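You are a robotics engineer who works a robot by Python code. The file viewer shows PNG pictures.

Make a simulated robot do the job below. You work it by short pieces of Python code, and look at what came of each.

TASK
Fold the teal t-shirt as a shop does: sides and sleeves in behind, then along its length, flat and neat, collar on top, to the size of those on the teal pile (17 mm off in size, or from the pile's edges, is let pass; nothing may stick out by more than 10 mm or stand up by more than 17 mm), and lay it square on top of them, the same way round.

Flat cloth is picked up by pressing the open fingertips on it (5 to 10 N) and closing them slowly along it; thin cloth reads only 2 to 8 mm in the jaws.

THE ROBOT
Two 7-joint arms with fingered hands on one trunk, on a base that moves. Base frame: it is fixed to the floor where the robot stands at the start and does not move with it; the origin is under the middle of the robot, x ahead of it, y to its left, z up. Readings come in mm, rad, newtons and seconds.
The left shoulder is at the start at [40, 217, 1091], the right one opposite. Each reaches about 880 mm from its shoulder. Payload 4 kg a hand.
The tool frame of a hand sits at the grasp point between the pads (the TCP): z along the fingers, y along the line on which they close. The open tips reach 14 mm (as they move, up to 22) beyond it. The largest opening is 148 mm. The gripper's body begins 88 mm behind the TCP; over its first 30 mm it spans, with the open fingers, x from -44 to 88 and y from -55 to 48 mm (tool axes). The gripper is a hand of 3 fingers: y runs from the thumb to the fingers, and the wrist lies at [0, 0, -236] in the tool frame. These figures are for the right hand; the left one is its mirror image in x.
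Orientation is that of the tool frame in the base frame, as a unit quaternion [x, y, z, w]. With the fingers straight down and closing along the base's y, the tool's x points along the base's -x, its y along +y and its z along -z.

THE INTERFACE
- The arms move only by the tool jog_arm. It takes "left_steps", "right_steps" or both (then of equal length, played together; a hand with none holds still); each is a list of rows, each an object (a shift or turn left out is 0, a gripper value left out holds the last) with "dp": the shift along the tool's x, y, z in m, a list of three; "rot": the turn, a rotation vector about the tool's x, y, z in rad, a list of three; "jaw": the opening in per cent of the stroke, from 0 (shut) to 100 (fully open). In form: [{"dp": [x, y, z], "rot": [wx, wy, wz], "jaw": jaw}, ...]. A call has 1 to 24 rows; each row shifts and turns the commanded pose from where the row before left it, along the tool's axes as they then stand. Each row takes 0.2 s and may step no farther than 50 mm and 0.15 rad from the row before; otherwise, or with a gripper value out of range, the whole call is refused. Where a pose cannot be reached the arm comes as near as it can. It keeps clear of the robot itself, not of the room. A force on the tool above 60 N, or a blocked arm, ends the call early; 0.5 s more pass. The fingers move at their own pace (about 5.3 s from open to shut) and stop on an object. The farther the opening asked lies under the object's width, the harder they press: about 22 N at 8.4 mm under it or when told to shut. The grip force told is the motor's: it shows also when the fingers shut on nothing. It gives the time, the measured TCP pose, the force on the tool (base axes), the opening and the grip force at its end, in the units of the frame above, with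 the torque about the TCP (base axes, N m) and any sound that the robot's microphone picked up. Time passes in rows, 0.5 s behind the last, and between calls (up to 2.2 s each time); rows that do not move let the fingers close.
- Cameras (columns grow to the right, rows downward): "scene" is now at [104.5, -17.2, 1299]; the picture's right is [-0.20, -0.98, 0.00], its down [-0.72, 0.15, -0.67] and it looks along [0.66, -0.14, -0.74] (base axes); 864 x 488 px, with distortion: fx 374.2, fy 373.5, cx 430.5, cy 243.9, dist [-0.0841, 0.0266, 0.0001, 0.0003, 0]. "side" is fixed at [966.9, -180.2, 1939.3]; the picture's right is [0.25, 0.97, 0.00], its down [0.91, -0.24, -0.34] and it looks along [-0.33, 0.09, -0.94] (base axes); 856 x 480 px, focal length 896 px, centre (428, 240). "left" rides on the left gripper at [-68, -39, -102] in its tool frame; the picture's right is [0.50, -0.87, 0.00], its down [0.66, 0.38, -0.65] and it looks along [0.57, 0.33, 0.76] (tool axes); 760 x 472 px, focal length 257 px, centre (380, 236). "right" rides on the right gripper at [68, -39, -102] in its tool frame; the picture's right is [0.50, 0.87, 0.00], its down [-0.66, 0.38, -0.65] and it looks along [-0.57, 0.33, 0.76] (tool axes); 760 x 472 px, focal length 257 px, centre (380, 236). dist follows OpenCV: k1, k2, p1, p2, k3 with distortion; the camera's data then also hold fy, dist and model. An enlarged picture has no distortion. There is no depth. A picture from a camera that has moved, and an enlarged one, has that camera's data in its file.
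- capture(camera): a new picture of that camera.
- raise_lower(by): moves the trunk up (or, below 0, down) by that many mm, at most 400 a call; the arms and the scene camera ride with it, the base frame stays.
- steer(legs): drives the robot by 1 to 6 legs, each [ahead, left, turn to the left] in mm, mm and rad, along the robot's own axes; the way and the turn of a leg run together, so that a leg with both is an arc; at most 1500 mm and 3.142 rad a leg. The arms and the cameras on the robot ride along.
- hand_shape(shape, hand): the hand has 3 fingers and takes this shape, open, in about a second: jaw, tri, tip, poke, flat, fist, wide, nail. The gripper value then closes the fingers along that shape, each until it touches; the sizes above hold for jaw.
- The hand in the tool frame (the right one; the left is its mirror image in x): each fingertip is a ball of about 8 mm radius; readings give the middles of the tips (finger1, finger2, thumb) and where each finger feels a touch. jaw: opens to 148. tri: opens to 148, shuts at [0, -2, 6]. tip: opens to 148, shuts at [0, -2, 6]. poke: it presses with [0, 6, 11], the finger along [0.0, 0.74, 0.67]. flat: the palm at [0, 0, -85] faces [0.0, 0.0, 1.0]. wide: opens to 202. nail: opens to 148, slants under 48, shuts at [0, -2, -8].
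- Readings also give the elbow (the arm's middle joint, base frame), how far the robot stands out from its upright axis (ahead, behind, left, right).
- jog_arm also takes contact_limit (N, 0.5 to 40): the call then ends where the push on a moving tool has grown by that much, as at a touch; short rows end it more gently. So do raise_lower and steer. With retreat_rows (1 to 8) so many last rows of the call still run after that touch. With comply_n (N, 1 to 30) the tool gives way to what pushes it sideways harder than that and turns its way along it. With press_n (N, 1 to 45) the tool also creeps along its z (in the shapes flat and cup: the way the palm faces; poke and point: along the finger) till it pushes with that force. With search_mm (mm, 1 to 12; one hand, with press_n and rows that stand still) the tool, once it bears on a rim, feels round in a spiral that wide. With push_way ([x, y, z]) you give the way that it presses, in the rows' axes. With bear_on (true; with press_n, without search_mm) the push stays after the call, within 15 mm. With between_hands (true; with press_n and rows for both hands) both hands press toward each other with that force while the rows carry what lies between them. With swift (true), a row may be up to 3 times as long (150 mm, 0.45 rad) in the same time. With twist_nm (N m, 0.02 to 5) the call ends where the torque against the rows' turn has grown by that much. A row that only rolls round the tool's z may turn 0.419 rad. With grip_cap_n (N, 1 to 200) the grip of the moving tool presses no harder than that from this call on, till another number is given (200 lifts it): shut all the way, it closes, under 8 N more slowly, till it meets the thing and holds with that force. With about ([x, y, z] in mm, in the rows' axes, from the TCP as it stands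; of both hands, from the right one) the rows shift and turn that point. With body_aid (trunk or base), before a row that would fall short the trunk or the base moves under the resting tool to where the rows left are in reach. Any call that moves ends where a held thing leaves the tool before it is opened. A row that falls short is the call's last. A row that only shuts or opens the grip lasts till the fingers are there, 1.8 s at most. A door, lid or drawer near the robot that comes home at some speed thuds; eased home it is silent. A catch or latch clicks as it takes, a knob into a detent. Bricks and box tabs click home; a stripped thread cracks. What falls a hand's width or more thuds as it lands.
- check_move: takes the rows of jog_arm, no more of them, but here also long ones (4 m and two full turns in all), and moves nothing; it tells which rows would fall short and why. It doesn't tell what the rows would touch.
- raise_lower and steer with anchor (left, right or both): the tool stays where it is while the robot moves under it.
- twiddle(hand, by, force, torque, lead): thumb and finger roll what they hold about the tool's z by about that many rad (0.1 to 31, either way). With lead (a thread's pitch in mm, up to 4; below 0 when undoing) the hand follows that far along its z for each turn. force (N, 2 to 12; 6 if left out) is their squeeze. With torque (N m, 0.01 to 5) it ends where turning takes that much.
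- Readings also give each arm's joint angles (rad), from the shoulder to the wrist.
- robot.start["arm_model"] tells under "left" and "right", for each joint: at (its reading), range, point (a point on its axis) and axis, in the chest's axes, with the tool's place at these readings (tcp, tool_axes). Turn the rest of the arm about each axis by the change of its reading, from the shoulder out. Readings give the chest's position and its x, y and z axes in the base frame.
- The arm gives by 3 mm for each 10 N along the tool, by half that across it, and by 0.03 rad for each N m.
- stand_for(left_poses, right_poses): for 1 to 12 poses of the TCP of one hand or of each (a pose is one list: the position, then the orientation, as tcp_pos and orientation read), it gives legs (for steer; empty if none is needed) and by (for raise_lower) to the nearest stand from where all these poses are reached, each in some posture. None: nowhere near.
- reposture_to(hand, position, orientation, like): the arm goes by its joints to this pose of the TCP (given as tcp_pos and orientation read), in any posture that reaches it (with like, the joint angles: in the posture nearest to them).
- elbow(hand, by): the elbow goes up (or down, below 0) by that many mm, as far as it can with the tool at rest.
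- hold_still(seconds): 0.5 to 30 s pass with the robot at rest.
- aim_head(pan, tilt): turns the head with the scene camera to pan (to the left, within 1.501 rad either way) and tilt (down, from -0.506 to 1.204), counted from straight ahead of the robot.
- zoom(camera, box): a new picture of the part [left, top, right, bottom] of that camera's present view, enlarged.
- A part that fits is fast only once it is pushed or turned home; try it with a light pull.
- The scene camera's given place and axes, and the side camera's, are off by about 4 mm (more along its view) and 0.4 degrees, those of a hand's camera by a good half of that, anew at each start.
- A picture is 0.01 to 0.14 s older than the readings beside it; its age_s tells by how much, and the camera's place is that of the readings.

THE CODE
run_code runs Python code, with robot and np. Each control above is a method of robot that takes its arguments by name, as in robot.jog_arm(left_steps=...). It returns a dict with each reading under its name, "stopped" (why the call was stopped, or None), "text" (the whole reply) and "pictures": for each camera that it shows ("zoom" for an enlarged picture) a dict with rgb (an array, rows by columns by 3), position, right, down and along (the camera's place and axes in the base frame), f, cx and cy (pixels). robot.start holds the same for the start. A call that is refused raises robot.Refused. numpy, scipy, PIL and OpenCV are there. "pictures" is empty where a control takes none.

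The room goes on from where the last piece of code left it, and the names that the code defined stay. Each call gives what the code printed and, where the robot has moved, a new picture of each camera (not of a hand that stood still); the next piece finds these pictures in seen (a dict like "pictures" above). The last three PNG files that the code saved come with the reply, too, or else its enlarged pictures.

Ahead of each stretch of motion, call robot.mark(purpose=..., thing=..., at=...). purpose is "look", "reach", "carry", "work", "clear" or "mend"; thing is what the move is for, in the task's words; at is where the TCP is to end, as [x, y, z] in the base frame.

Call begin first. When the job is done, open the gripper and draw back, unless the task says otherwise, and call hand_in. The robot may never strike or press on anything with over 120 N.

Request:
begin()

```text
The code runs in /workdir/runs/start0.
time_s: 0.0
left_tcp_pos: [559.0, 128.2, 1049.5]
left_orientation: [0.001, 1.0, 0.001, -0.001]
left_force: [0.0, 0.0, 0.0]
left_torque: [0.0, 0.0, 0.0]
left_gripper_width: 147.9
left_grip_force: 0.1
left_shape: jaw
left_fingertips: [[-70.7, 40.3, 5.7], [71.2, 40.7, 5.2], [-0.3, -81.7, 5.9]]
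left_joint angles: [2.039, 0.372, -1.765, 1.262, -1.861, 2.08, -1.405]
left_elbow: [356.0, 322.0, 1244.0]
right_tcp_pos: [388.2, -233.2, 1020.3]
right_orientation: [0.0, 1.0, 0.0, -0.001]
right_force: [0.0, 0.0, 0.0]
right_torque: [0.0, 0.0, 0.0]
right_gripper_width: 147.9
right_grip_force: 0.1
right_shape: jaw
right_fingertips: [[70.5, 40.3, 6.1], [-70.9, 41.5, 5.3], [-0.3, -82.0, 5.9]]
right_joint angles: [1.801, 0.866, -1.267, 2.091, -2.128, 2.438, 1.946]
right_elbow: [290.0, -476.0, 1158.0]
trunk travel left (down, up): [-261.0, 245.0]
robot x, y, heading: [0.8, -0.1, 0.003]
stands out: [650.0, 280.0, 400.0, 550.0]
chest position: [5.0, -0.8, 1089.9]
chest axes: [[1.0, 0.0, -0.0046], [0.0, 1.0, 0.0007], [0.0046, -0.0007, 1.0]]
head pan, tilt: [-0.204, 0.826]
at 0 s; pictures: scene, right, left, side
```

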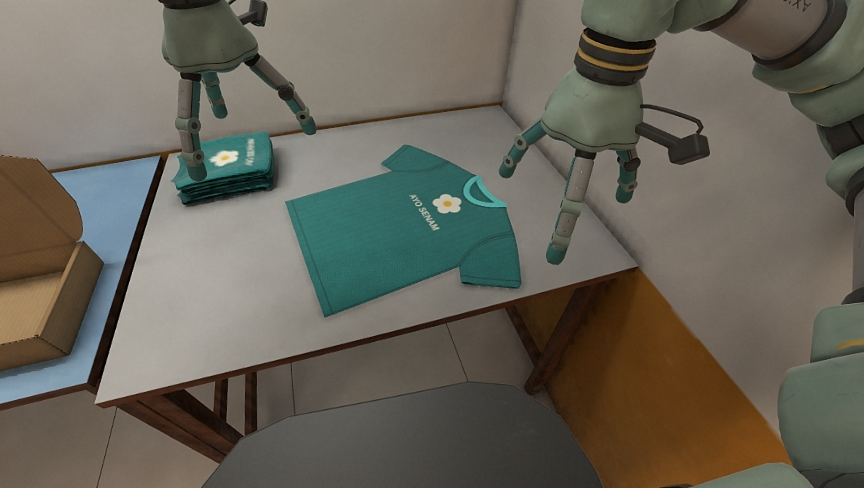

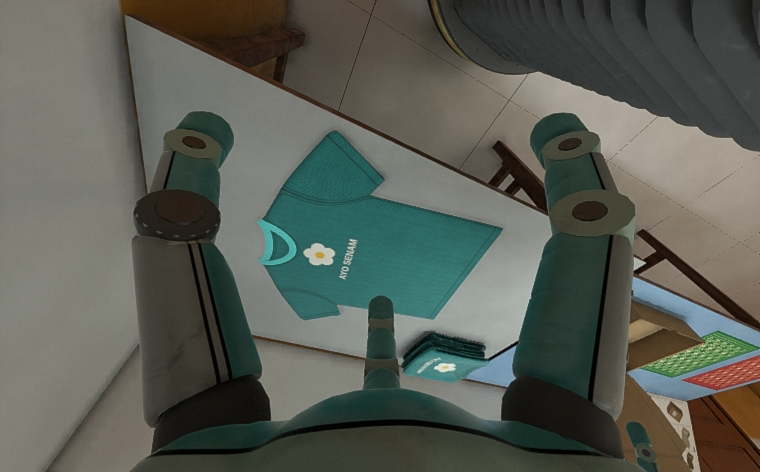

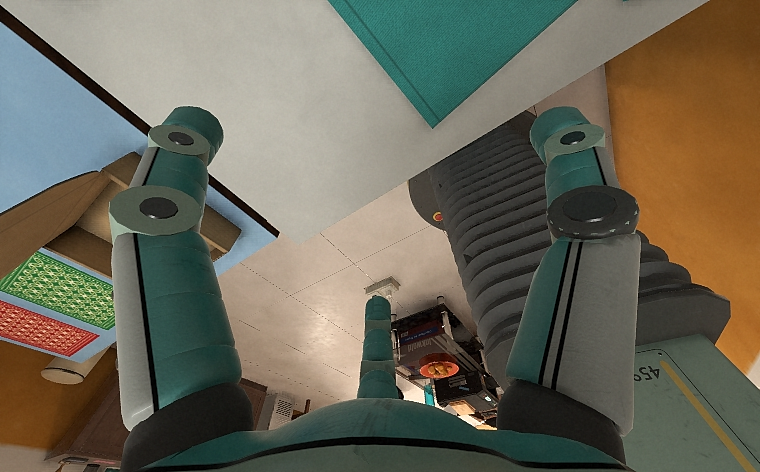

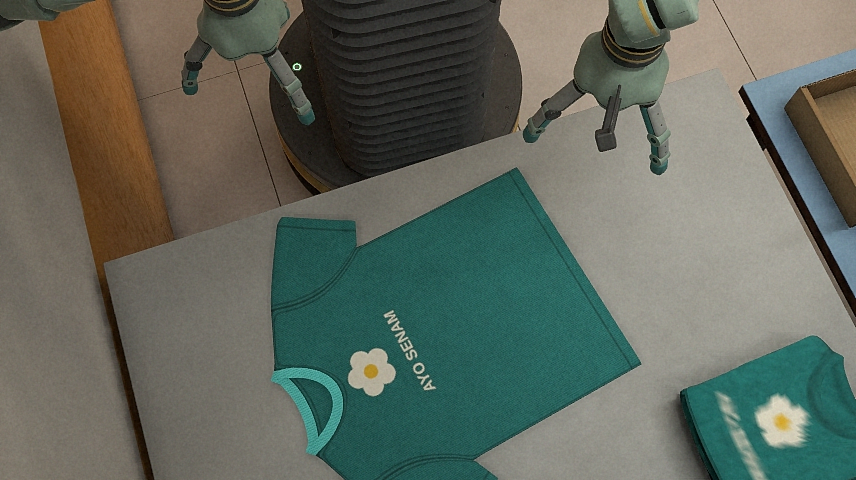

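```python
import json, os
from PIL import Image
print(os.getcwd())
print(robot.start.keys())
for k,v in robot.start['pictures'].items():
    print(k,{a:(b if a!='rgb' else b.shape) for a,b in v.items()})
print(robot.start['arm_model'])
z1=robot.zoom(camera='scene',box=[150,110,310,220])
z2=robot.zoom(camera='side',box=[656,320,856,480])
z3=robot.zoom(camera='scene',box=[270,130,550,330])
for z in (z1,z2,z3):
    print({a:(b if a!='rgb' else b.shape) for a,b in z['pictures']['zoom'].items()})
```

```text
/workdir/runs/start0
dict_keys(['stopped', 'text', 'time_s', 'left_tcp_pos', 'left_orientation', 'left_force', 'left_torque', 'left_gripper_width', 'left_grip_force', 'left_shape', 'left_fingertips', 'left_joint angles', 'left_elbow', 'right_tcp_pos', 'right_orientation', 'right_force', 'right_torque', 'right_gripper_width', 'right_grip_force', 'right_shape', 'right_fingertips', 'right_joint angles', 'right_elbow', 'trunk travel left (down, up)', 'robot x, y, heading', 'stands out', 'chest position', 'chest axes', 'head pan, tilt', 'pictures', 'arm_model'])
scene {'position': array([ 104.5,  -17.2, 1299. ]), 'right': array([-2.026e-01, -9.793e-01,  2.000e-04]), 'down': array([-0.7229,  0.1494, -0.6745]), 'along': array([ 0.6605, -0.1368, -0.7382]), 'f': 374.2, 'cx': 430.5, 'cy': 243.9, 'fy': 373.5, 'dist': array([-0.0841,  0.0266,  0.0001,  0.0003,  0.    ]), 'model': 'radial', 'age_s': 0.108, 'rgb': (488, 864, 3)}
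right {'position': array([ 320.9, -273.1, 1120.9]), 'right': array([-0.4999,  0.8661,  0.001 ]), 'down': array([0.6566, 0.3782, 0.6527]), 'along': array([ 0.5648,  0.3269, -0.7576]), 'f': 257.4, 'cx': 380.0, 'cy': 236.0, 'age_s': 0.093, 'rgb': (472, 760, 3)}
left {'position': array([ 627.8,   88.6, 1151.2]), 'right': array([-5.00e-01, -8.66e-01, -1.00e-04]), 'down': array([-0.6541,  0.3777,  0.6553]), 'along': array([-0.5675,  0.3277, -0.7553]), 'f': 257.4, 'cx': 380.0, 'cy': 236.0, 'age_s': 0.084, 'rgb': (472, 760, 3)}
side {'position': array([ 966.9, -180.2, 1939.3]), 'right': array([0.2527, 0.9675, 0.    ]), 'down': array([ 0.9093, -0.2375, -0.3416]), 'along': array([-0.3305,  0.0863, -0.9399]), 'f': 895.7, 'cx': 428.0, 'cy': 240.0, 'age_s': 0.093, 'rgb': (480, 856, 3)}
{'left': {'at': [2.03837, 0.37123, -1.76418, 1.26205, -1.86087, 2.07956, -1.40464], 'range': [[-1.15192, 2.96706], [-0.40143, 2.56563], [-2.56563, 2.56563], [0.03491, 2.51327], [-2.86234, 2.86234], [-2.86234, 2.86234], [-3.00197, 3.00197]], 'point': [[35.0, 147.2, 0.9], [35.0, 217.3, 0.8], [125.9, 257.1, 47.2], [350.2, 322.4, 155.3], [427.0, 273.6, 178.2], [547.4, 129.8, 201.0], [547.9, 129.8, 146.0]], 'axis': [[0.0, -1.0, 0.0007], [-0.4548, 0.0006, 0.8906], [-0.8299, -0.363, -0.4236], [0.3843, 0.1784, -0.9058], [-0.6375, 0.761, -0.1206], [0.1401, 0.854, 0.5011], [-0.0082, 0.0003, 1.0]], 'slides': [False, False, False, False, False, False, False], 'tcp': [549.3, 129.7, -34.7], 'tool_axes': [[-1.0, 0.0012, -0.0082], [0.0012, 1.0, -0.0003], [0.0082, -0.0003, -1.0]]}, 'right': {'at': [1.80083, 0.86533, -1.26763, 2.09143, -2.12791, 2.43857, 1.94604], 'range': [[-1.15192, 2.96706], [-0.40143, 2.56563], [-2.56563, 2.56563], [0.03491, 2.51327], [-2.86234, 2.86234], [-2.86234, 2.86234], [-3.00197, 3.00197]], 'point':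 [[35.0, -145.6, 1.1], [35.0, -215.8, 1.1], [104.1, -299.2, 17.7], [284.4, -475.2, 70.2], [331.7, -404.4, 109.7], [376.8, -231.4, 170.7], [377.3, -231.5, 115.7]], 'axis': [[0.0, -1.0, 0.0007], [0.2326, -0.0007, -0.9726], [0.6306, -0.7612, 0.1513], [-0.443, -0.1929, 0.8755], [0.2391, 0.9158, 0.3228], [-0.3126, 0.8053, -0.5037], [0.0082, -0.0012, -1.0]], 'slides': [False, False, False, False, False, False, False], 'tcp': [378.8, -231.7, -65.0], 'tool_axes': [[-1.0, 0.0008, -0.0082], [0.0009, 1.0, -0.0012], [0.0082, -0.0012, -1.0]]}}
{'position': array([ 104.5,  -17.2, 1299. ]), 'right': array([-2.026e-01, -9.793e-01,  2.000e-04]), 'down': array([-0.7229,  0.1494, -0.6745]), 'along': array([ 0.6605, -0.1368, -0.7382]), 'f': 1556.2, 'cx': 1298.6, 'cy': 586.9, 'age_s': 0.108, 'rgb': (486, 864, 3)}
{'position': array([ 966.9, -180.2, 1939.3]), 'right': array([0.2527, 0.9675, 0.    ]), 'down': array([ 0.9093, -0.2375, -0.3416]), 'along': array([-0.3305,  0.0863, -0.9399]), 'f': 2687.1, 'cx': -428.0, 'cy': -240.0, 'age_s': 0.093, 'rgb': (480, 856, 3)}
{'position': array([ 104.5,  -17.2, 1299. ]), 'right': array([-2.026e-01, -9.793e-01,  2.000e-04]), 'down': array([-0.7229,  0.1494, -0.6745]), 'along': array([ 0.6605, -0.1368, -0.7382]), 'f': 888.9, 'cx': 482.8, 'cy': 277.3, 'age_s': 0.108, 'rgb': (486, 864, 3)}
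at 0 s; pictures: 002_zoom.png, 003_zoom.png, 004_zoom.png
```

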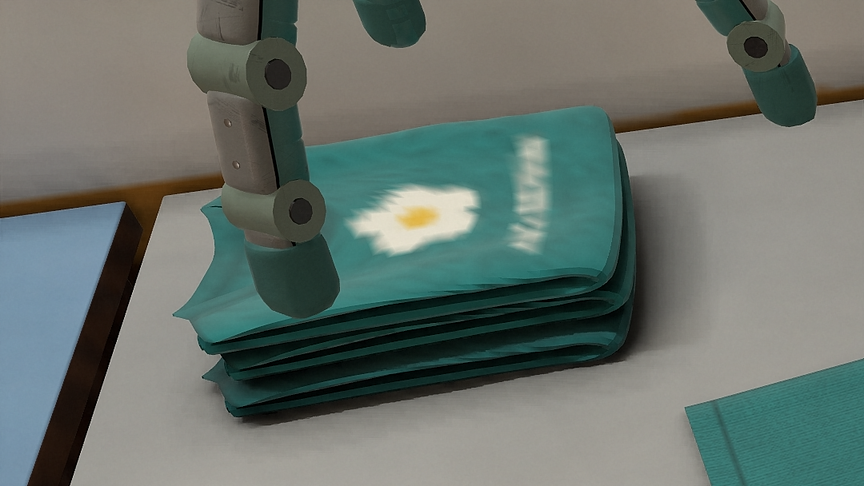

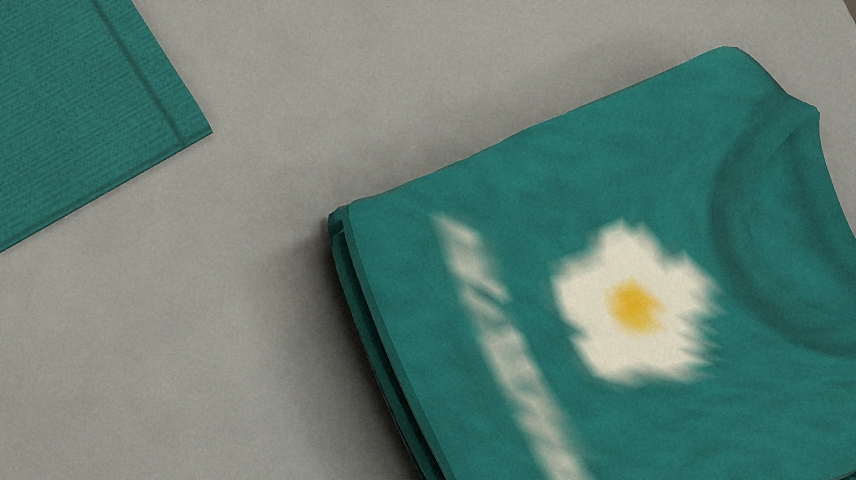

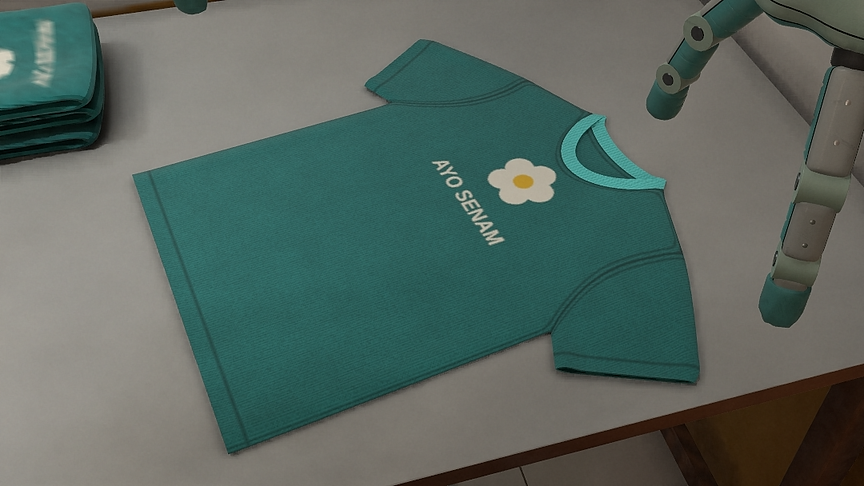

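```python
import cv2
from scipy.spatial.transform import Rotation as Rot
np.set_printoptions(precision=1,suppress=True,linewidth=160)
def ray(c,uv):
    u,v=uv
    x=(u-c['cx'])/c['f']; y=(v-c['cy'])/c.get('fy',c['f'])
    if 'dist' in c and c['dist'] is not None:
        p=cv2.undistortPoints(np.array([[[x,y]]],float),np.eye(3),np.array(c['dist'],float))
        x,y=p[0,0]
    d=x*np.array(c['right'])+y*np.array(c['down'])+np.array(c['along'])
    return np.array(c['position'],float),d/np.linalg.norm(d)
def onz(c,uv,z):
    o,d=ray(c,uv); return o+d*(z-o[2])/d[2]
def tri(*obs):
    A=np.zeros((3,3));b=np.zeros(3);rs=[ray(c,uv) for c,uv in obs]
    for o,d in rs:
        M=np.eye(3)-np.outer(d,d);A+=M;b+=M@o
    p=np.linalg.solve(A,b)
    return p,[round(float(np.linalg.norm(np.cross(p-o,d))),1) for o,d in rs]
def proj(c,P):
    P=np.atleast_2d(P)-np.array(c['position'])
    X=P@np.array(c['right']);Y=P@np.array(c['down']);Z=P@np.array(c['along'])
    x=X/Z;y=Y/Z
    if 'dist' in c and c['dist'] is not None:
        k1,k2,p1,p2,k3=c['dist'];r2=x*x+y*y;f=1+k1*r2+k2*r2**2+k3*r2**3
        x,y=x*f+2*p1*x*y+p2*(r2+2*x*x),y*f+p1*(r2+2*y*y)+2*p2*x*y
    return np.stack([x*c['f']+c['cx'],y*c.get('fy',c['f'])+c['cy']],1)
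S0=robot.start['pictures']
zs=z3['pictures']['zoom']
pts={'hemNear':((229,454),(517,168),(502,228)),'hemFar':((133,174),(641,364),(432,319)),'pitNear':((551,333),(357,247),(371,195)),
'cuffNearLow':((556,371),(355,221),(384,180)),'cuffNearUp':((698,384),(280,217),(335,130)),'flower':((523,181),(371,371),(320,254)),'colNear':((665,184),(273,375),(259,221)),'colFar':((603,115),(313,455),(262,263))}
for k,(a,b,c) in pts.items():
    print(k,tri((zs,a),(S0['side'],b)),tri((zs,a),(S0['side'],b),(S0['right'],c)))
print('table corners',tri((S0['scene'],(638,266)),(S0['side'],(104,263))),tri((S0['scene'],(95,403)),(S0['side'],(718,69))))
zp=z1['pictures']['zoom'];zq=z2['pictures']['zoom']
print('pile flower',tri((zp,(417,217)),(zq,(634,305))))
print('collar tip',tri((zp,(173,315)),(zq,(819,110))))
```

```text
hemNear (array([470.3,  88.5, 742.7]), [4.3, 4.3]) (array([471.3,  87.7, 739.1]), [5.8, 3.6, 3.5])
hemFar (array([791.8, 169.1, 747.1]), [6.7, 6.7]) (array([793.6, 168.2, 741.5]), [9.7, 4.8, 5.7])
pitNear (array([ 531.8, -166.1,  741.9]), [4.4, 4.4]) (array([ 531.9, -167. ,  740.7]), [5.2, 3.7, 1.7])
cuffNearLow (array([ 493.2, -159.9,  743.7]), [4.4, 4.4]) (array([ 494.2, -161.6,  742.4]), [5.6, 3.6, 3.1])
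cuffNearUp (array([ 460.1, -263.1,  742.6]), [4.1, 4.1]) (array([ 460.7, -264.1,  742.5]), [4.8, 3.5, 1.9])
flower (array([ 710.6, -186.8,  745.7]), [5.6, 5.6]) (array([ 710.7, -188.8,  742.2]), [7.7, 4.1, 4.0])
colNear (array([ 682.5, -316.5,  743.3]), [5.0, 5.0]) (array([ 682.7, -318.4,  742.6]), [6.6, 3.5, 3.3])
colFar (array([ 798.1, -288.9,  741.2]), [2.7, 2.7]) (array([ 798. , -289.3,  740.4]), [3.1, 2.4, 0.9])
table corners (array([ 465.3, -517. ,  737.2]), [5.5, 5.5]) (array([385.1, 436.4, 741.8]), [7.0, 7.0])
pile flower (array([913.7, 301.9, 802.8]), [7.9, 7.9])
collar tip (array([855. , 413.6, 797.4]), [7.9, 7.9])
at 0 s; pictures: none, as the robot has not moved
```

```python
def Z(cam,box):
    return robot.zoom(camera=cam,box=box)['pictures']['zoom']
def mosaic(cam,nx,ny,box):
    l,t,r,b=box; out=[]
    for j in range(ny):
        for i in range(nx):
            out.append(Z(cam,[l+(r-l)*i/nx,t+(b-t)*j/ny,l+(r-l)*(i+1)/nx,t+(b-t)*(j+1)/ny]))
    return out
def ortho(cams,x0,x1,y0,y1,z,res=1.0):
    # image: up = +x, left = +y
    xs=np.arange(x1,x0,-res); ys=np.arange(y1,y0,-res)
    X,Y=np.meshgrid(xs,ys,indexing='ij')
    P=np.stack([X.ravel(),Y.ravel(),np.full(X.size,z)],1)
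    out=np.zeros(X.shape+(3,),np.uint8)
    if isinstance(cams,dict): cams=[cams]
    for c in cams:
        uv=proj(c,P).reshape(X.shape+(2,)).astype(np.float32)
        h,w=c['rgb'].shape[:2]
        front=((P-np.array(c['position']))@np.array(c['along'])>0).reshape(X.shape)
        m=(uv[...,0]>=0)&(uv[...,0]<=w-1)&(uv[...,1]>=0)&(uv[...,1]<=h-1)&front
        im=cv2.remap(np.ascontiguousarray(c['rgb']),uv[...,0],uv[...,1],cv2.INTER_LINEAR)
        out[m]=im[m]
    return out
def grid(im,x1,y1,res=1.0,step=50):
    im=im.copy();h,w=im.shape[:2]
    ov=im.copy()
    for x in np.arange(np.floor(x1/step)*step,x1-h*res,-step):
        r=int(round((x1-x)/res)); cv2.line(ov,(0,r),(w,r),(255,255,0),1); cv2.putText(im,str(int(x)),(2,r-2),0,0.4,(255,255,255),1);cv2.putText(ov,str(int(x)),(2,r-2),0,0.4,(255,255,255),1)
    for y in np.arange(np.floor(y1/step)*step,y1-w*res,-step):
        c=int(round((y1-y)/res)); cv2.line(ov,(c,0),(c,h),(255,255,0),1); cv2.putText(im,str(int(y)),(c+2,12),0,0.4,(255,255,255),1);cv2.putText(ov,str(int(y)),(c+2,12),0,0.4,(255,255,255),1)
    return cv2.addWeighted(im,0.7,ov,0.3,0)
def save(im,n): Image.fromarray(im).save(n)
sc=mosaic('scene',3,3,[80,80,660,420])
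sd=mosaic('side',2,2,[0,0,856,480])
save(grid(ortho([S0['scene']]+sc,350,1150,-560,520,741),1150,520),'o_scene.png')
save(grid(ortho([S0['side']]+sd,350,1150,-560,520,741),1150,520),'o_side.png')
save(grid(ortho([S0['left'],S0['right']],350,1150,-560,520,741),1150,520),'o_hand.png')
```

```text
at 0 s; pictures: o_scene.png, o_side.png, o_hand.png
```

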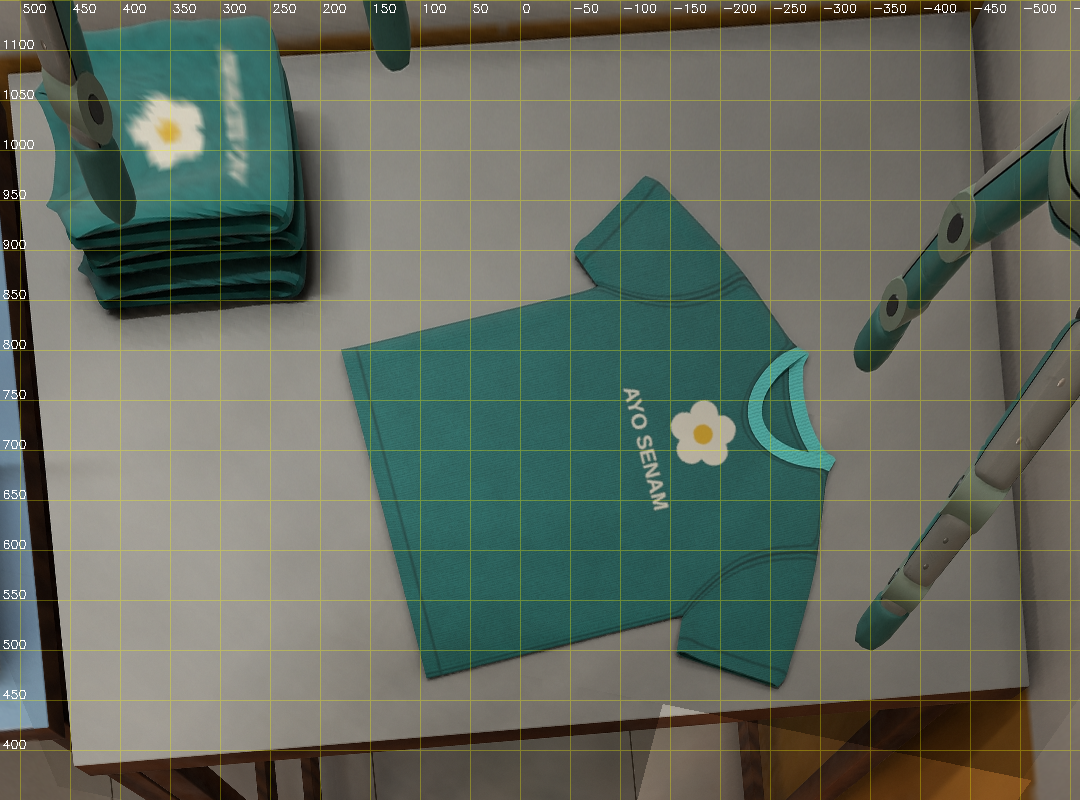

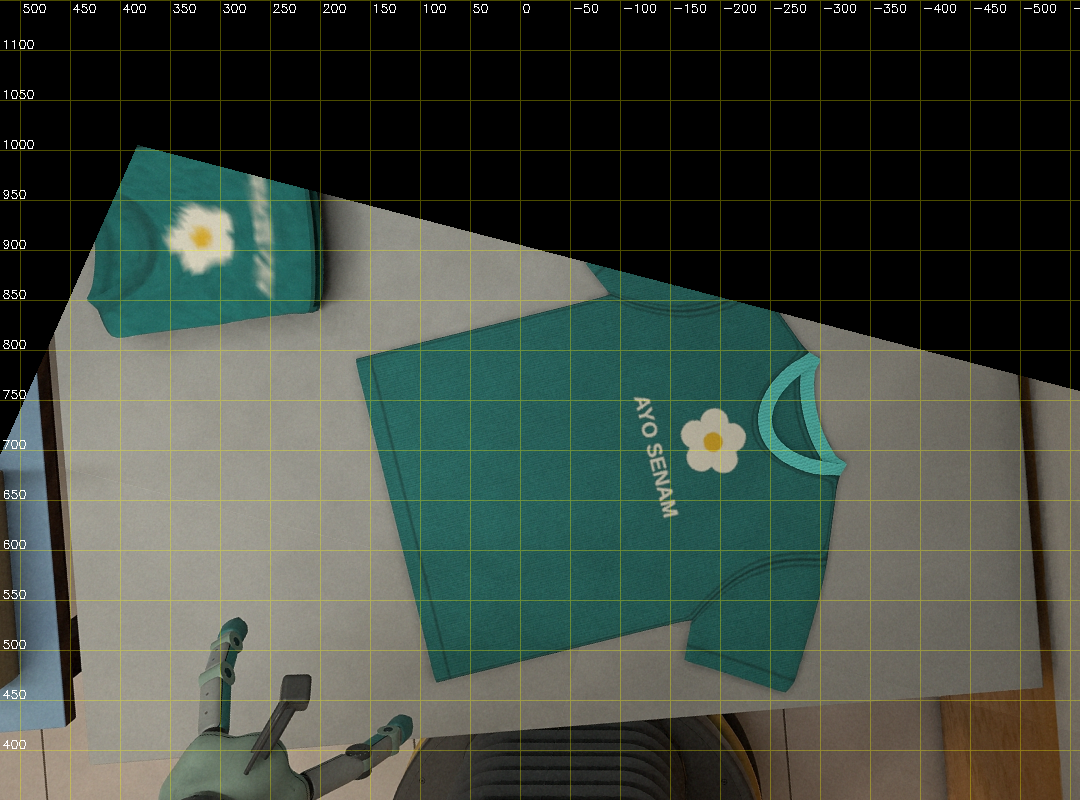

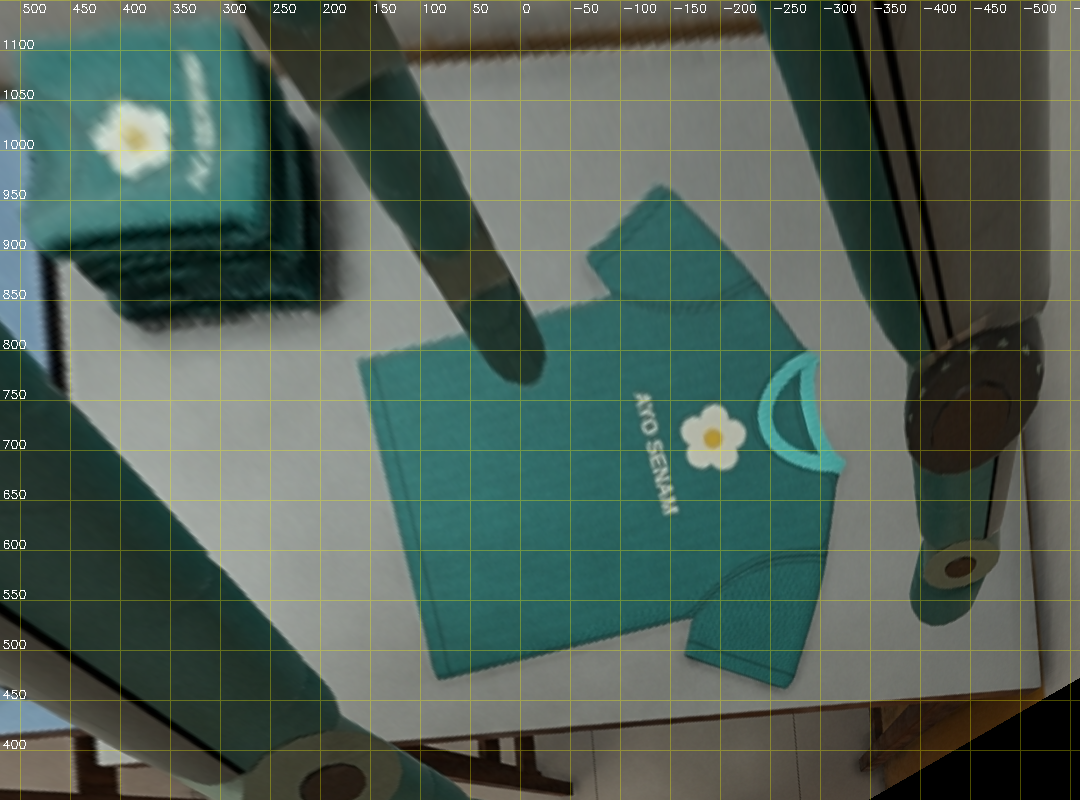

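```python
Qd=[0,1,0,0]
for L,R in [([[850,400,815]+Qd],[[990,380,815]+Qd]),([[990,380,815]+Qd],[[850,400,815]+Qd]),([[722,130,745]+Qd],[[817,-258,745]+Qd]),([[850,390,815]+Qd],[[860,210,815]+Qd])]:
    try:
        r=robot.stand_for(left_poses=L,right_poses=R); print(r['text'])
    except Exception as e: print(e)
a=Z('scene',[440,235,540,300]); b=Z('left',[380,60,760,400]); c=Z('right',[380,0,760,260])
```

```text
legs: None
by: None
legs: None
by: None
legs: [[300.0, -150.0, 0.0]]
by: -200.0
legs: None
by: None
at 0 s; pictures: scene, side, 022_zoom.png, 023_zoom.png, 024_zoom.png
```

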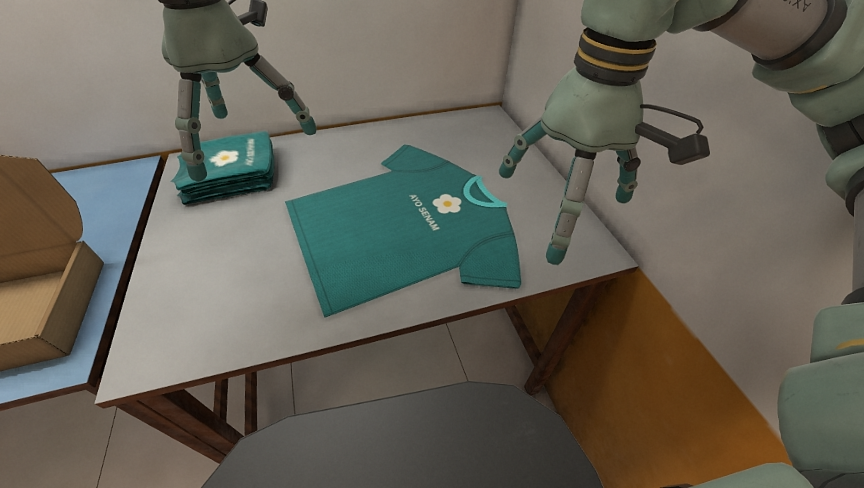

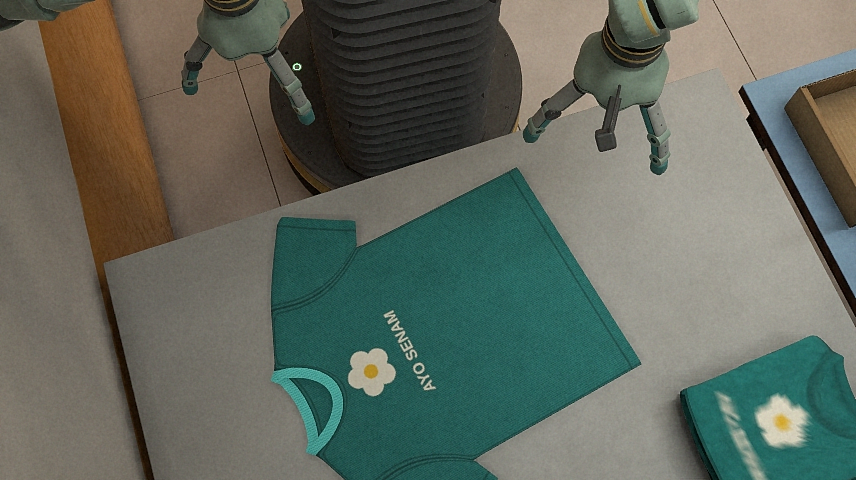

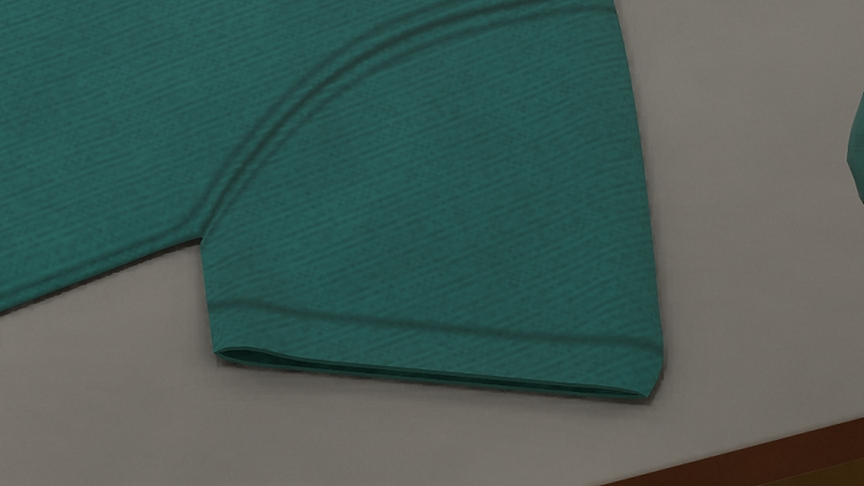

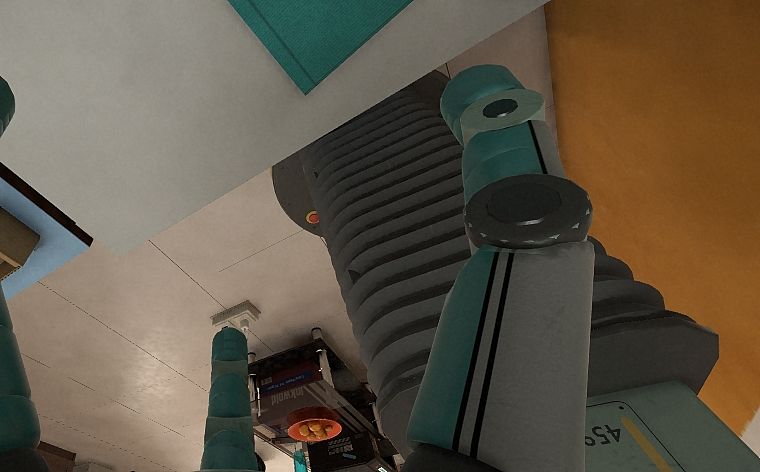

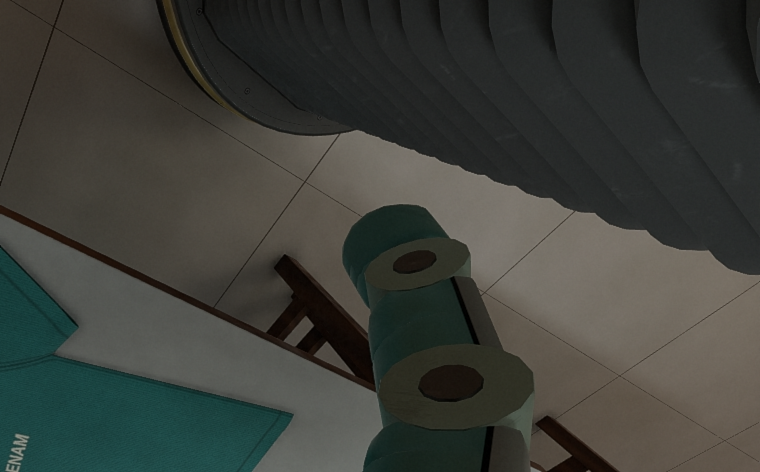

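```python
for z in (800,850,900,950,1000):
    print(z,[onz(S0['scene'],p,z)[:2] for p in [(243,438),(296,416),(370,398),(467,382),(525,388),(570,428),(200,487),(603,487)]])
print('right silhouette')
for p in [(560,66),(600,80),(640,97),(700,122),(758,137)]:
    o,d=ray(S0['right'],p); print(p,d.round(3).tolist(),np.degrees(np.arctan2(d[1],d[0])).round(1),[ (o+d*(y-o[1])/d[1]).round() for y in (0,60,100)])
print('left sil')
for p in [(432,170),(455,250),(480,340),(635,228),(660,255),(705,280),(728,300),(725,318)]:
    o,d=ray(S0['left'],p); print(p,np.degrees(np.arctan2(d[1],d[0])).round(1),[ (o+d*(x-o[0])/d[0]).round() for x in (200,150,100)])
print('side')
for z in (200,300,500,700,900): print(z,[onz(S0['side'],p,z)[:2] for p in [(269,95),(521,88),(335,150),(360,175),(300,10),(500,5),(400,45)]])
print('feet',onz(S0['scene'],(527,392),0),onz(S0['right'],(497,141),0),onz(S0['right'],(643,229),0))
save(cv2.resize(np.clip(S0['left']['rgb'].astype(float)*1.8,0,255).astype(np.uint8)[80:472,380:760],None,fx=2,fy=2),'a.png')
save(np.clip(Z('side',[220,0,580,210])['rgb'].astype(float)*2.2,0,255).astype(np.uint8),'b.png')
save(np.clip(Z('scene',[60,270,660,488])['rgb'].astype(float)*2,0,255).astype(np.uint8),'c.png')
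```

```text
800 [array([274.2, 188.6]), array([289.9, 122.4]), array([295.5,  25.2]), array([ 290.9, -106.6]), array([ 266.1, -181.2]), array([ 204.1, -219. ]), array([226.9, 233.5]), array([ 133.6, -228.6])]
850 [array([257.2, 168. ]), array([271.4, 108.4]), array([276.3,  21. ]), array([272.2, -97.7]), array([ 249.9, -164.8]), array([ 194.1, -198.8]), array([214.7, 208.4]), array([ 130.7, -207.5])]
900 [array([240.2, 147.3]), array([252.8,  94.4]), array([257.2,  16.7]), array([253.5, -88.7]), array([ 233.7, -148.4]), array([ 184.1, -178.5]), array([202.4, 183.3]), array([ 127.8, -186.3])]
950 [array([223.2, 126.7]), array([234.2,  80.4]), array([238.1,  12.5]), array([234.9, -79.7]), array([ 217.5, -131.9]), array([ 174.1, -158.3]), array([190.1, 158.2]), array([ 124.9, -165.1])]
1000 [array([206.2, 106.1]), array([215.6,  66.4]), array([218.9,   8.2]), array([216.2, -70.8]), array([ 201.3, -115.5]), array([ 164.2, -138.1]), array([177.9, 133. ]), array([ 122. , -143.9])]
right silhouette
(560, 66) [-0.157, 0.492, -0.856] 107.7 [array([234.,   0., 646.]), array([214.,  60., 541.]), array([202., 100., 472.])]
(600, 80) [-0.18, 0.579, -0.796] 107.3 [array([236.,   0., 745.]), array([217.,  60., 663.]), array([205., 100., 608.])]
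(640, 97) [-0.194, 0.656, -0.729] 106.5 [array([240.,   0., 817.]), array([222.,  60., 751.]), array([211., 100., 706.])]
(700, 122) [-0.21, 0.747, -0.631] 105.7 [array([244.,   0., 890.]), array([227.,  60., 839.]), array([216., 100., 805.])]
(758, 137) [-0.232, 0.799, -0.554] 106.2 [array([242.,   0., 932.]), array([224.,  60., 890.]), array([213., 100., 862.])]
left sil
(432, 170) 173.6 [array([200., 136., 362.]), array([150., 142., 270.]), array([100., 148., 178.])]
(455, 250) 172.7 [array([200., 143., 740.]), array([150., 150., 692.]), array([100., 156., 644.])]
(480, 340) 172.0 [array([200., 149., 947.]), array([150., 156., 923.]), array([100., 163., 899.])]
(635, 228) -152.5 [array([ 200., -134.,  833.]), array([ 150., -160.,  796.]), array([ 100., -186.,  758.])]
(660, 255) -153.2 [array([ 200., -128.,  890.]), array([ 150., -153.,  860.]), array([ 100., -178.,  829.])]
(705, 280) -151.9 [array([ 200., -140.,  941.]), array([ 150., -167.,  917.]), array([ 100., -194.,  892.])]
(728, 300) -152.0 [array([ 200., -139.,  971.]), array([ 150., -166.,  950.]), array([ 100., -193.,  929.])]
(725, 318) -153.8 [array([ 200., -122.,  989.]), array([ 150., -147.,  971.]), array([ 100., -172.,  952.])]
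side
200 [array([ -60.6, -272.6]), array([ 62.5, 267.6]), array([ 106.2, -161.6]), array([ 176.9, -123. ]), array([-257.9, -161.8]), array([-155.6,  282.9]), array([-110.9,   36.3])]
300 [array([  -1.5, -267.3]), array([114.5, 241.8]), array([ 155.7, -162.6]), array([ 222.3, -126.3]), array([-187.5, -162.8]), array([-91.1, 256.3]), array([-49. ,  23.9])]
500 [array([ 116.7, -256.7]), array([218.5, 190.4]), array([ 254.7, -164.8]), array([ 313.1, -132.9]), array([ -46.6, -165. ]), array([ 38., 203.]), array([75., -1.])]
700 [array([ 234.8, -246. ]), array([322.5, 138.9]), array([ 353.7, -166.9]), array([ 404. , -139.5]), array([  94.2, -167.1]), array([167.1, 149.8]), array([198.9, -25.9])]
900 [array([ 353. , -235.4]), array([426.5,  87.4]), array([ 452.6, -169.1]), array([ 494.8, -146. ]), array([ 235. , -169.2]), array([296.2,  96.5]), array([322.9, -50.8])]
feet [ 510.1 -446.     0. ] [427.9 379.4   0. ] [ 373.3 1466.2    0. ]
at 0 s; pictures: a.png, b.png, c.png
```

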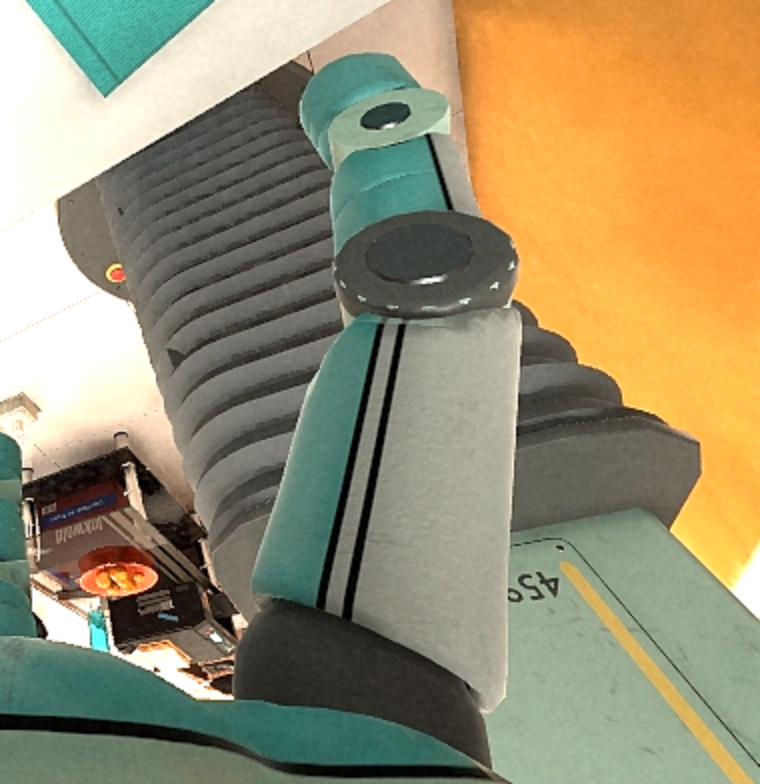

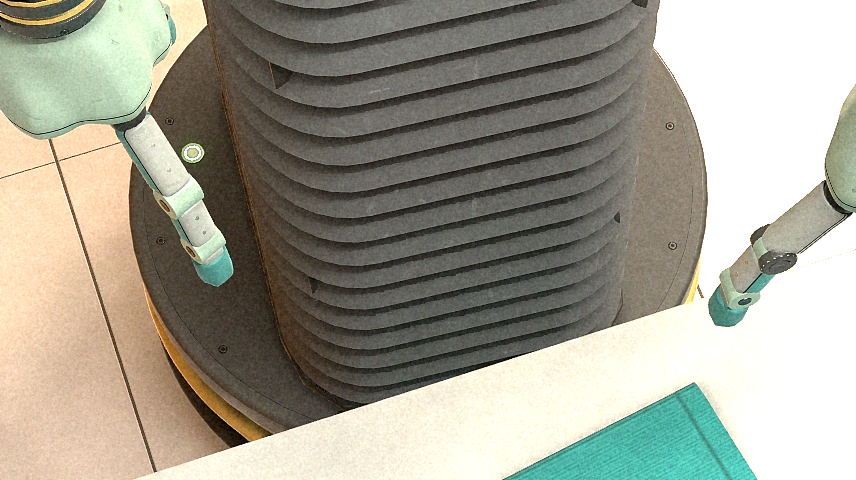

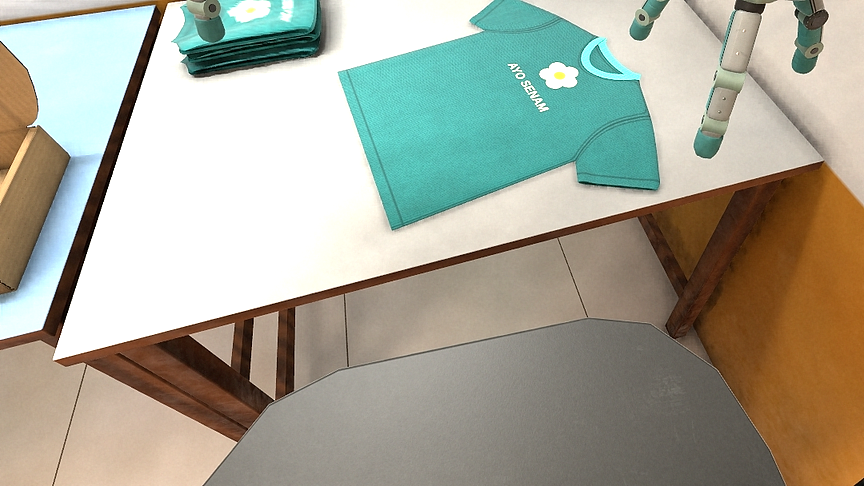

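```python
from scipy.optimize import least_squares
from scipy import ndimage as ndi
# dense matching of shirt features between ortho views
def og(c,z=741): return cv2.cvtColor(ortho(c,350,1150,-560,520,z),cv2.COLOR_RGB2GRAY).astype(np.float32)
O={'side':og([S0['side']]+sd),'scene':og([S0['scene']]+sc)}
rz=mosaic('right',2,2,[100,0,520,400]); O['right']=og([S0['right']]+rz)
lz=mosaic('left',2,2,[250,0,650,260]); O['left']=og([S0['left']]+lz)
feat={'hemN':(469,84),'hemF':(792,163),'pitN':(531,-171),'cuffNL':(490,-164),'cuffNU':(458,-267),'shN':(592,-307),'colN':(684,-324),'colF':(794,-296),'flower':(709,-193),'A':(748,-120),'M':(640,-150),'tabR':(463,-520)}
def match(a,b,xy,h=22,s=22):
    r=int(1150-xy[0]);c=int(520-xy[1])
    T=a[r-h:r+h+1,c-h:c+h+1]; I=b[r-h-s:r+h+s+1,c-h-s:c+h+s+1]
    R=cv2.matchTemplate(I,T,cv2.TM_CCOEFF_NORMED); _,m,_,(j,i)=cv2.minMaxLoc(R)
    if 0<i<2*s and 0<j<2*s:
        di=0.5*(R[i-1,j]-R[i+1,j])/(R[i-1,j]-2*R[i,j]+R[i+1,j]);dj=0.5*(R[i,j-1]-R[i,j+1])/(R[i,j-1]-2*R[i,j]+R[i,j+1])
    else: di=dj=0
    return np.array([xy[0]-(i+di-s),xy[1]-(j+dj-s)]),m
obs=[]
for k,xy in feat.items():
    if k=='tabR': continue
    obs.append((k,'side',proj(S0['side'],[*xy,741])[0]))
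    s=k
    for cam in ('scene','right','left'):
        p,m=match(O['side'],O[cam],xy); s+=f' {cam} {p-xy} {m:.2f}'
        if m>0.85 and (cam!='left' or k=='hemN'): obs.append((k,cam,proj(S0[cam],[*p,741])[0]))
    print(s)
print('wall',onz(S0['side'],(110,0),0),onz(S0['side'],(173,238),0))
a=Z('side',[660,325,856,480]);b=Z('scene',[160,120,300,215]);c=Z('right',[390,315,510,395])
```

```text
hemN scene [1.7 8.6] 0.98 right [ 0.8 -0.2] 0.97 left [1.9 1.8] 0.91
hemF scene [ 8.5 14. ] 0.97 right [-1.3 -0.3] 0.97 left [22 22] 0.00
pitN scene [ 1.6 10.8] 0.89 right [0.7 1.8] 0.91 left [-21.1   7. ] 0.72
cuffNL scene [2.8 8.9] 0.91 right [2.7 0.7] 0.95 left [0.8 2.5] 0.67
cuffNU scene [3.1 8.5] 0.76 right [ 2.6 -0.4] 0.80 left [-4 22] 0.36
shN scene [7.  9.9] 0.98 right [4.8 0.2] 0.98 left [22 22] 0.00
colN scene [ 6.7 10.2] 0.85 right [3.5 0.4] 0.87 left [22 22] 0.00
colF scene [ 6.7 13. ] 0.79 right [3.2 2.6] 0.81 left [22 22] 0.00
flower scene [ 7.9 10.2] 0.98 right [3.9 0.8] 0.99 left [22 22] 0.00
A scene [ 8.5 10.7] 0.94 right [3.6 0.7] 0.96 left [22 22] 0.00
M scene [7.3 9.8] 0.96 right [3.6 0.7] 0.97 left [22 22] 0.00
wall [-550.6 -622.6    0. ] [ 131.7 -569.7    0. ]
at 0 s; pictures: 036_zoom.png, 037_zoom.png, 038_zoom.png
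```

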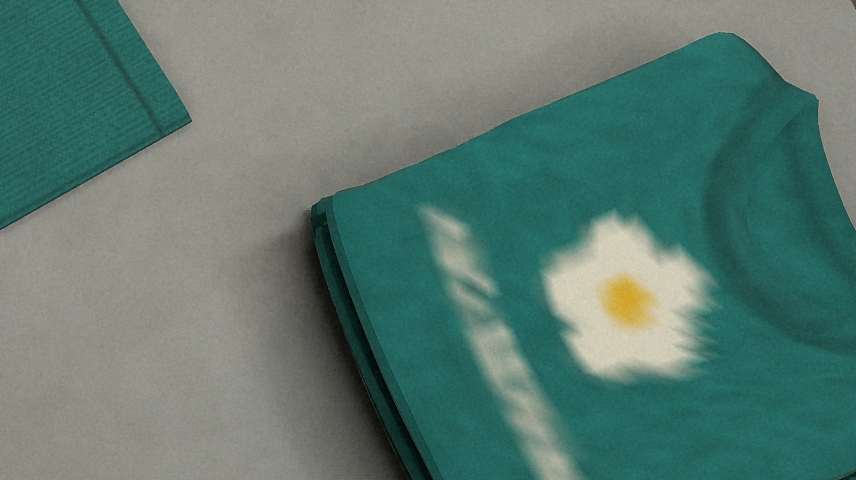

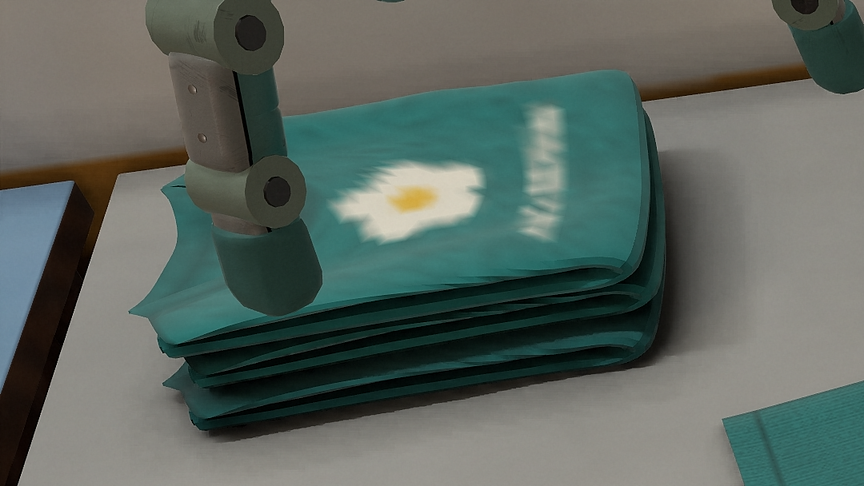

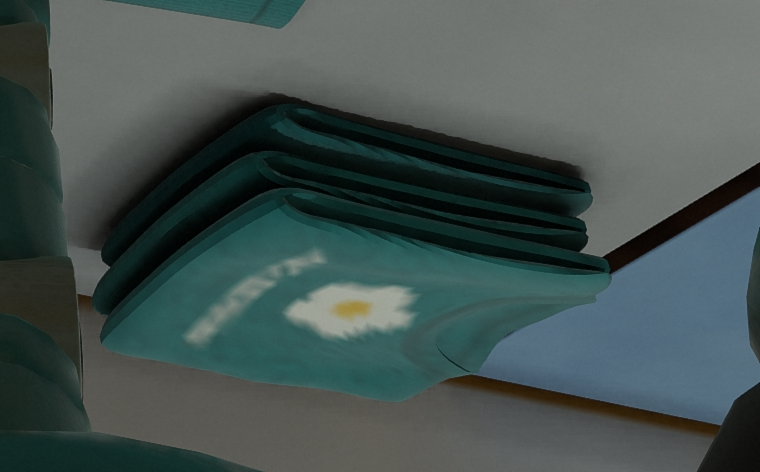

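```python
pa,pb,pc=a,b,c
def corr(c,e):
    # e: 3 shift, 3 rot in camera axes (right,down,along)
    B=np.stack([c['right'],c['down'],c['along']],1).astype(float)
    U,_,Vt=np.linalg.svd(B);B=U@Vt
    B2=B@Rot.from_rotvec(e[3:]).as_matrix()
    d=dict(c);d['position']=np.array(c['position'])+B@e[:3];d['right'],d['down'],d['along']=B2.T
    return d
OB=[(k,cam,S0[cam],uv,0.5) for k,cam,uv in obs]
flat=set(k for k,_,_ in obs)
OB+=[('pflower','side',pa,(628,300),3),('pflower','scene',pb,(412,198),3),('pflower','right',pc,(350,308),3),
('ptipN','side',pa,(817,97),3),('ptipN','scene',pb,(129,313),3),('ptipN','right',pc,(597,300),4),
('ptipF','scene',pb,(161,189),3),('ptipF','right',pc,(474,375),4),
('tabR','scene',S0['scene'],(638,266),1),('tabR','side',S0['side'],(104,263),1),('tabR','right',S0['right'],(124,14),1),
('tabL','scene',S0['scene'],(95,403),1),('tabL','side',S0['side'],(718,69),1.5),('tabL','left',S0['left'],(291,248),1.5)]
names=sorted(set(o[0] for o in OB));cams=['scene','side','right','left']
P0=np.array([tri(*[(o[2],o[3]) for o in OB if o[0]==n])[0] for n in names])
def res(x):
    E=dict(zip(cams,x[:24].reshape(4,6)));P=dict(zip(names,x[25:].reshape(-1,3)));zt=x[24];r=[]
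    for k,cam,c,uv,s in OB: r+=list((proj(corr(c,E[cam]),P[k])[0]-uv)/s)
    for cam in cams:
        f=1 if cam in('scene','side') else 0.6
        r+=list(E[cam][:3]/(f*np.array([2.5,2.5,4])))+list(E[cam][3:]/(f*np.radians(0.3)))
    for n in flat: r.append((P[n][2]-zt-3)/1.0)
    for n in('tabR','tabL'): r.append((P[n][2]-zt)/0.5)
    return np.array(r)
sol=least_squares(res,np.r_[np.zeros(24),738,P0.ravel()],loss='soft_l1',x_scale='jac')
E=dict(zip(cams,sol.x[:24].reshape(4,6)));PT=dict(zip(names,sol.x[25:].reshape(-1,3)))
print('zt',sol.x[24],'cost',sol.cost)
for k in cams: print(k,E[k][:3],np.degrees(E[k][3:]).round(2).tolist())
for n in names: print(n,PT[n])
def C(cam,c): return corr(c,E[cam])
zt_=PT['pflower'][2]
save(np.hstack([grid(ortho(C(n,c),780,1060,150,450,zt_-3,0.6),1060,450,0.6,20) for n,c in (('side',pa),('scene',pb),('right',pc))]),'a.png')
```

```text
zt 740.3777530729114 cost 16.186685849140925
scene [-0.9 -3.1  2. ] [-0.2, 0.69, -0.08]
side [ 0.1  0.7 -2.1] [0.01, 0.11, -0.09]
right [ 0.3 -0.3 -0.3] [-0.23, 0.14, 0.06]
left [0.5 0.1 1.9] [-0.0, 0.09, 0.03]
A [ 750.2 -117.7  743.9]
M [ 642.4 -147.8  743.9]
colF [ 796.1 -293.5  743.4]
colN [ 686.2 -321.5  743.4]
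cuffNL [ 492.  -162.   743.1]
cuffNU [ 460.4 -264.8  743.4]
flower [ 711.3 -190.6  743.9]
hemF [793.4 165.4 743.2]
hemN [470.2  85.5 742.8]
pflower [916.8 299.  798. ]
pitN [ 532.1 -168.1  742.3]
ptipF [959.7 422.4 792.1]
ptipN [857.1 411.  793. ]
shN [ 594.9 -304.5  744.1]
tabL [387.5 435.6 740.4]
tabR [ 464.2 -519.   740.3]
at 0 s; pictures: a.png
```

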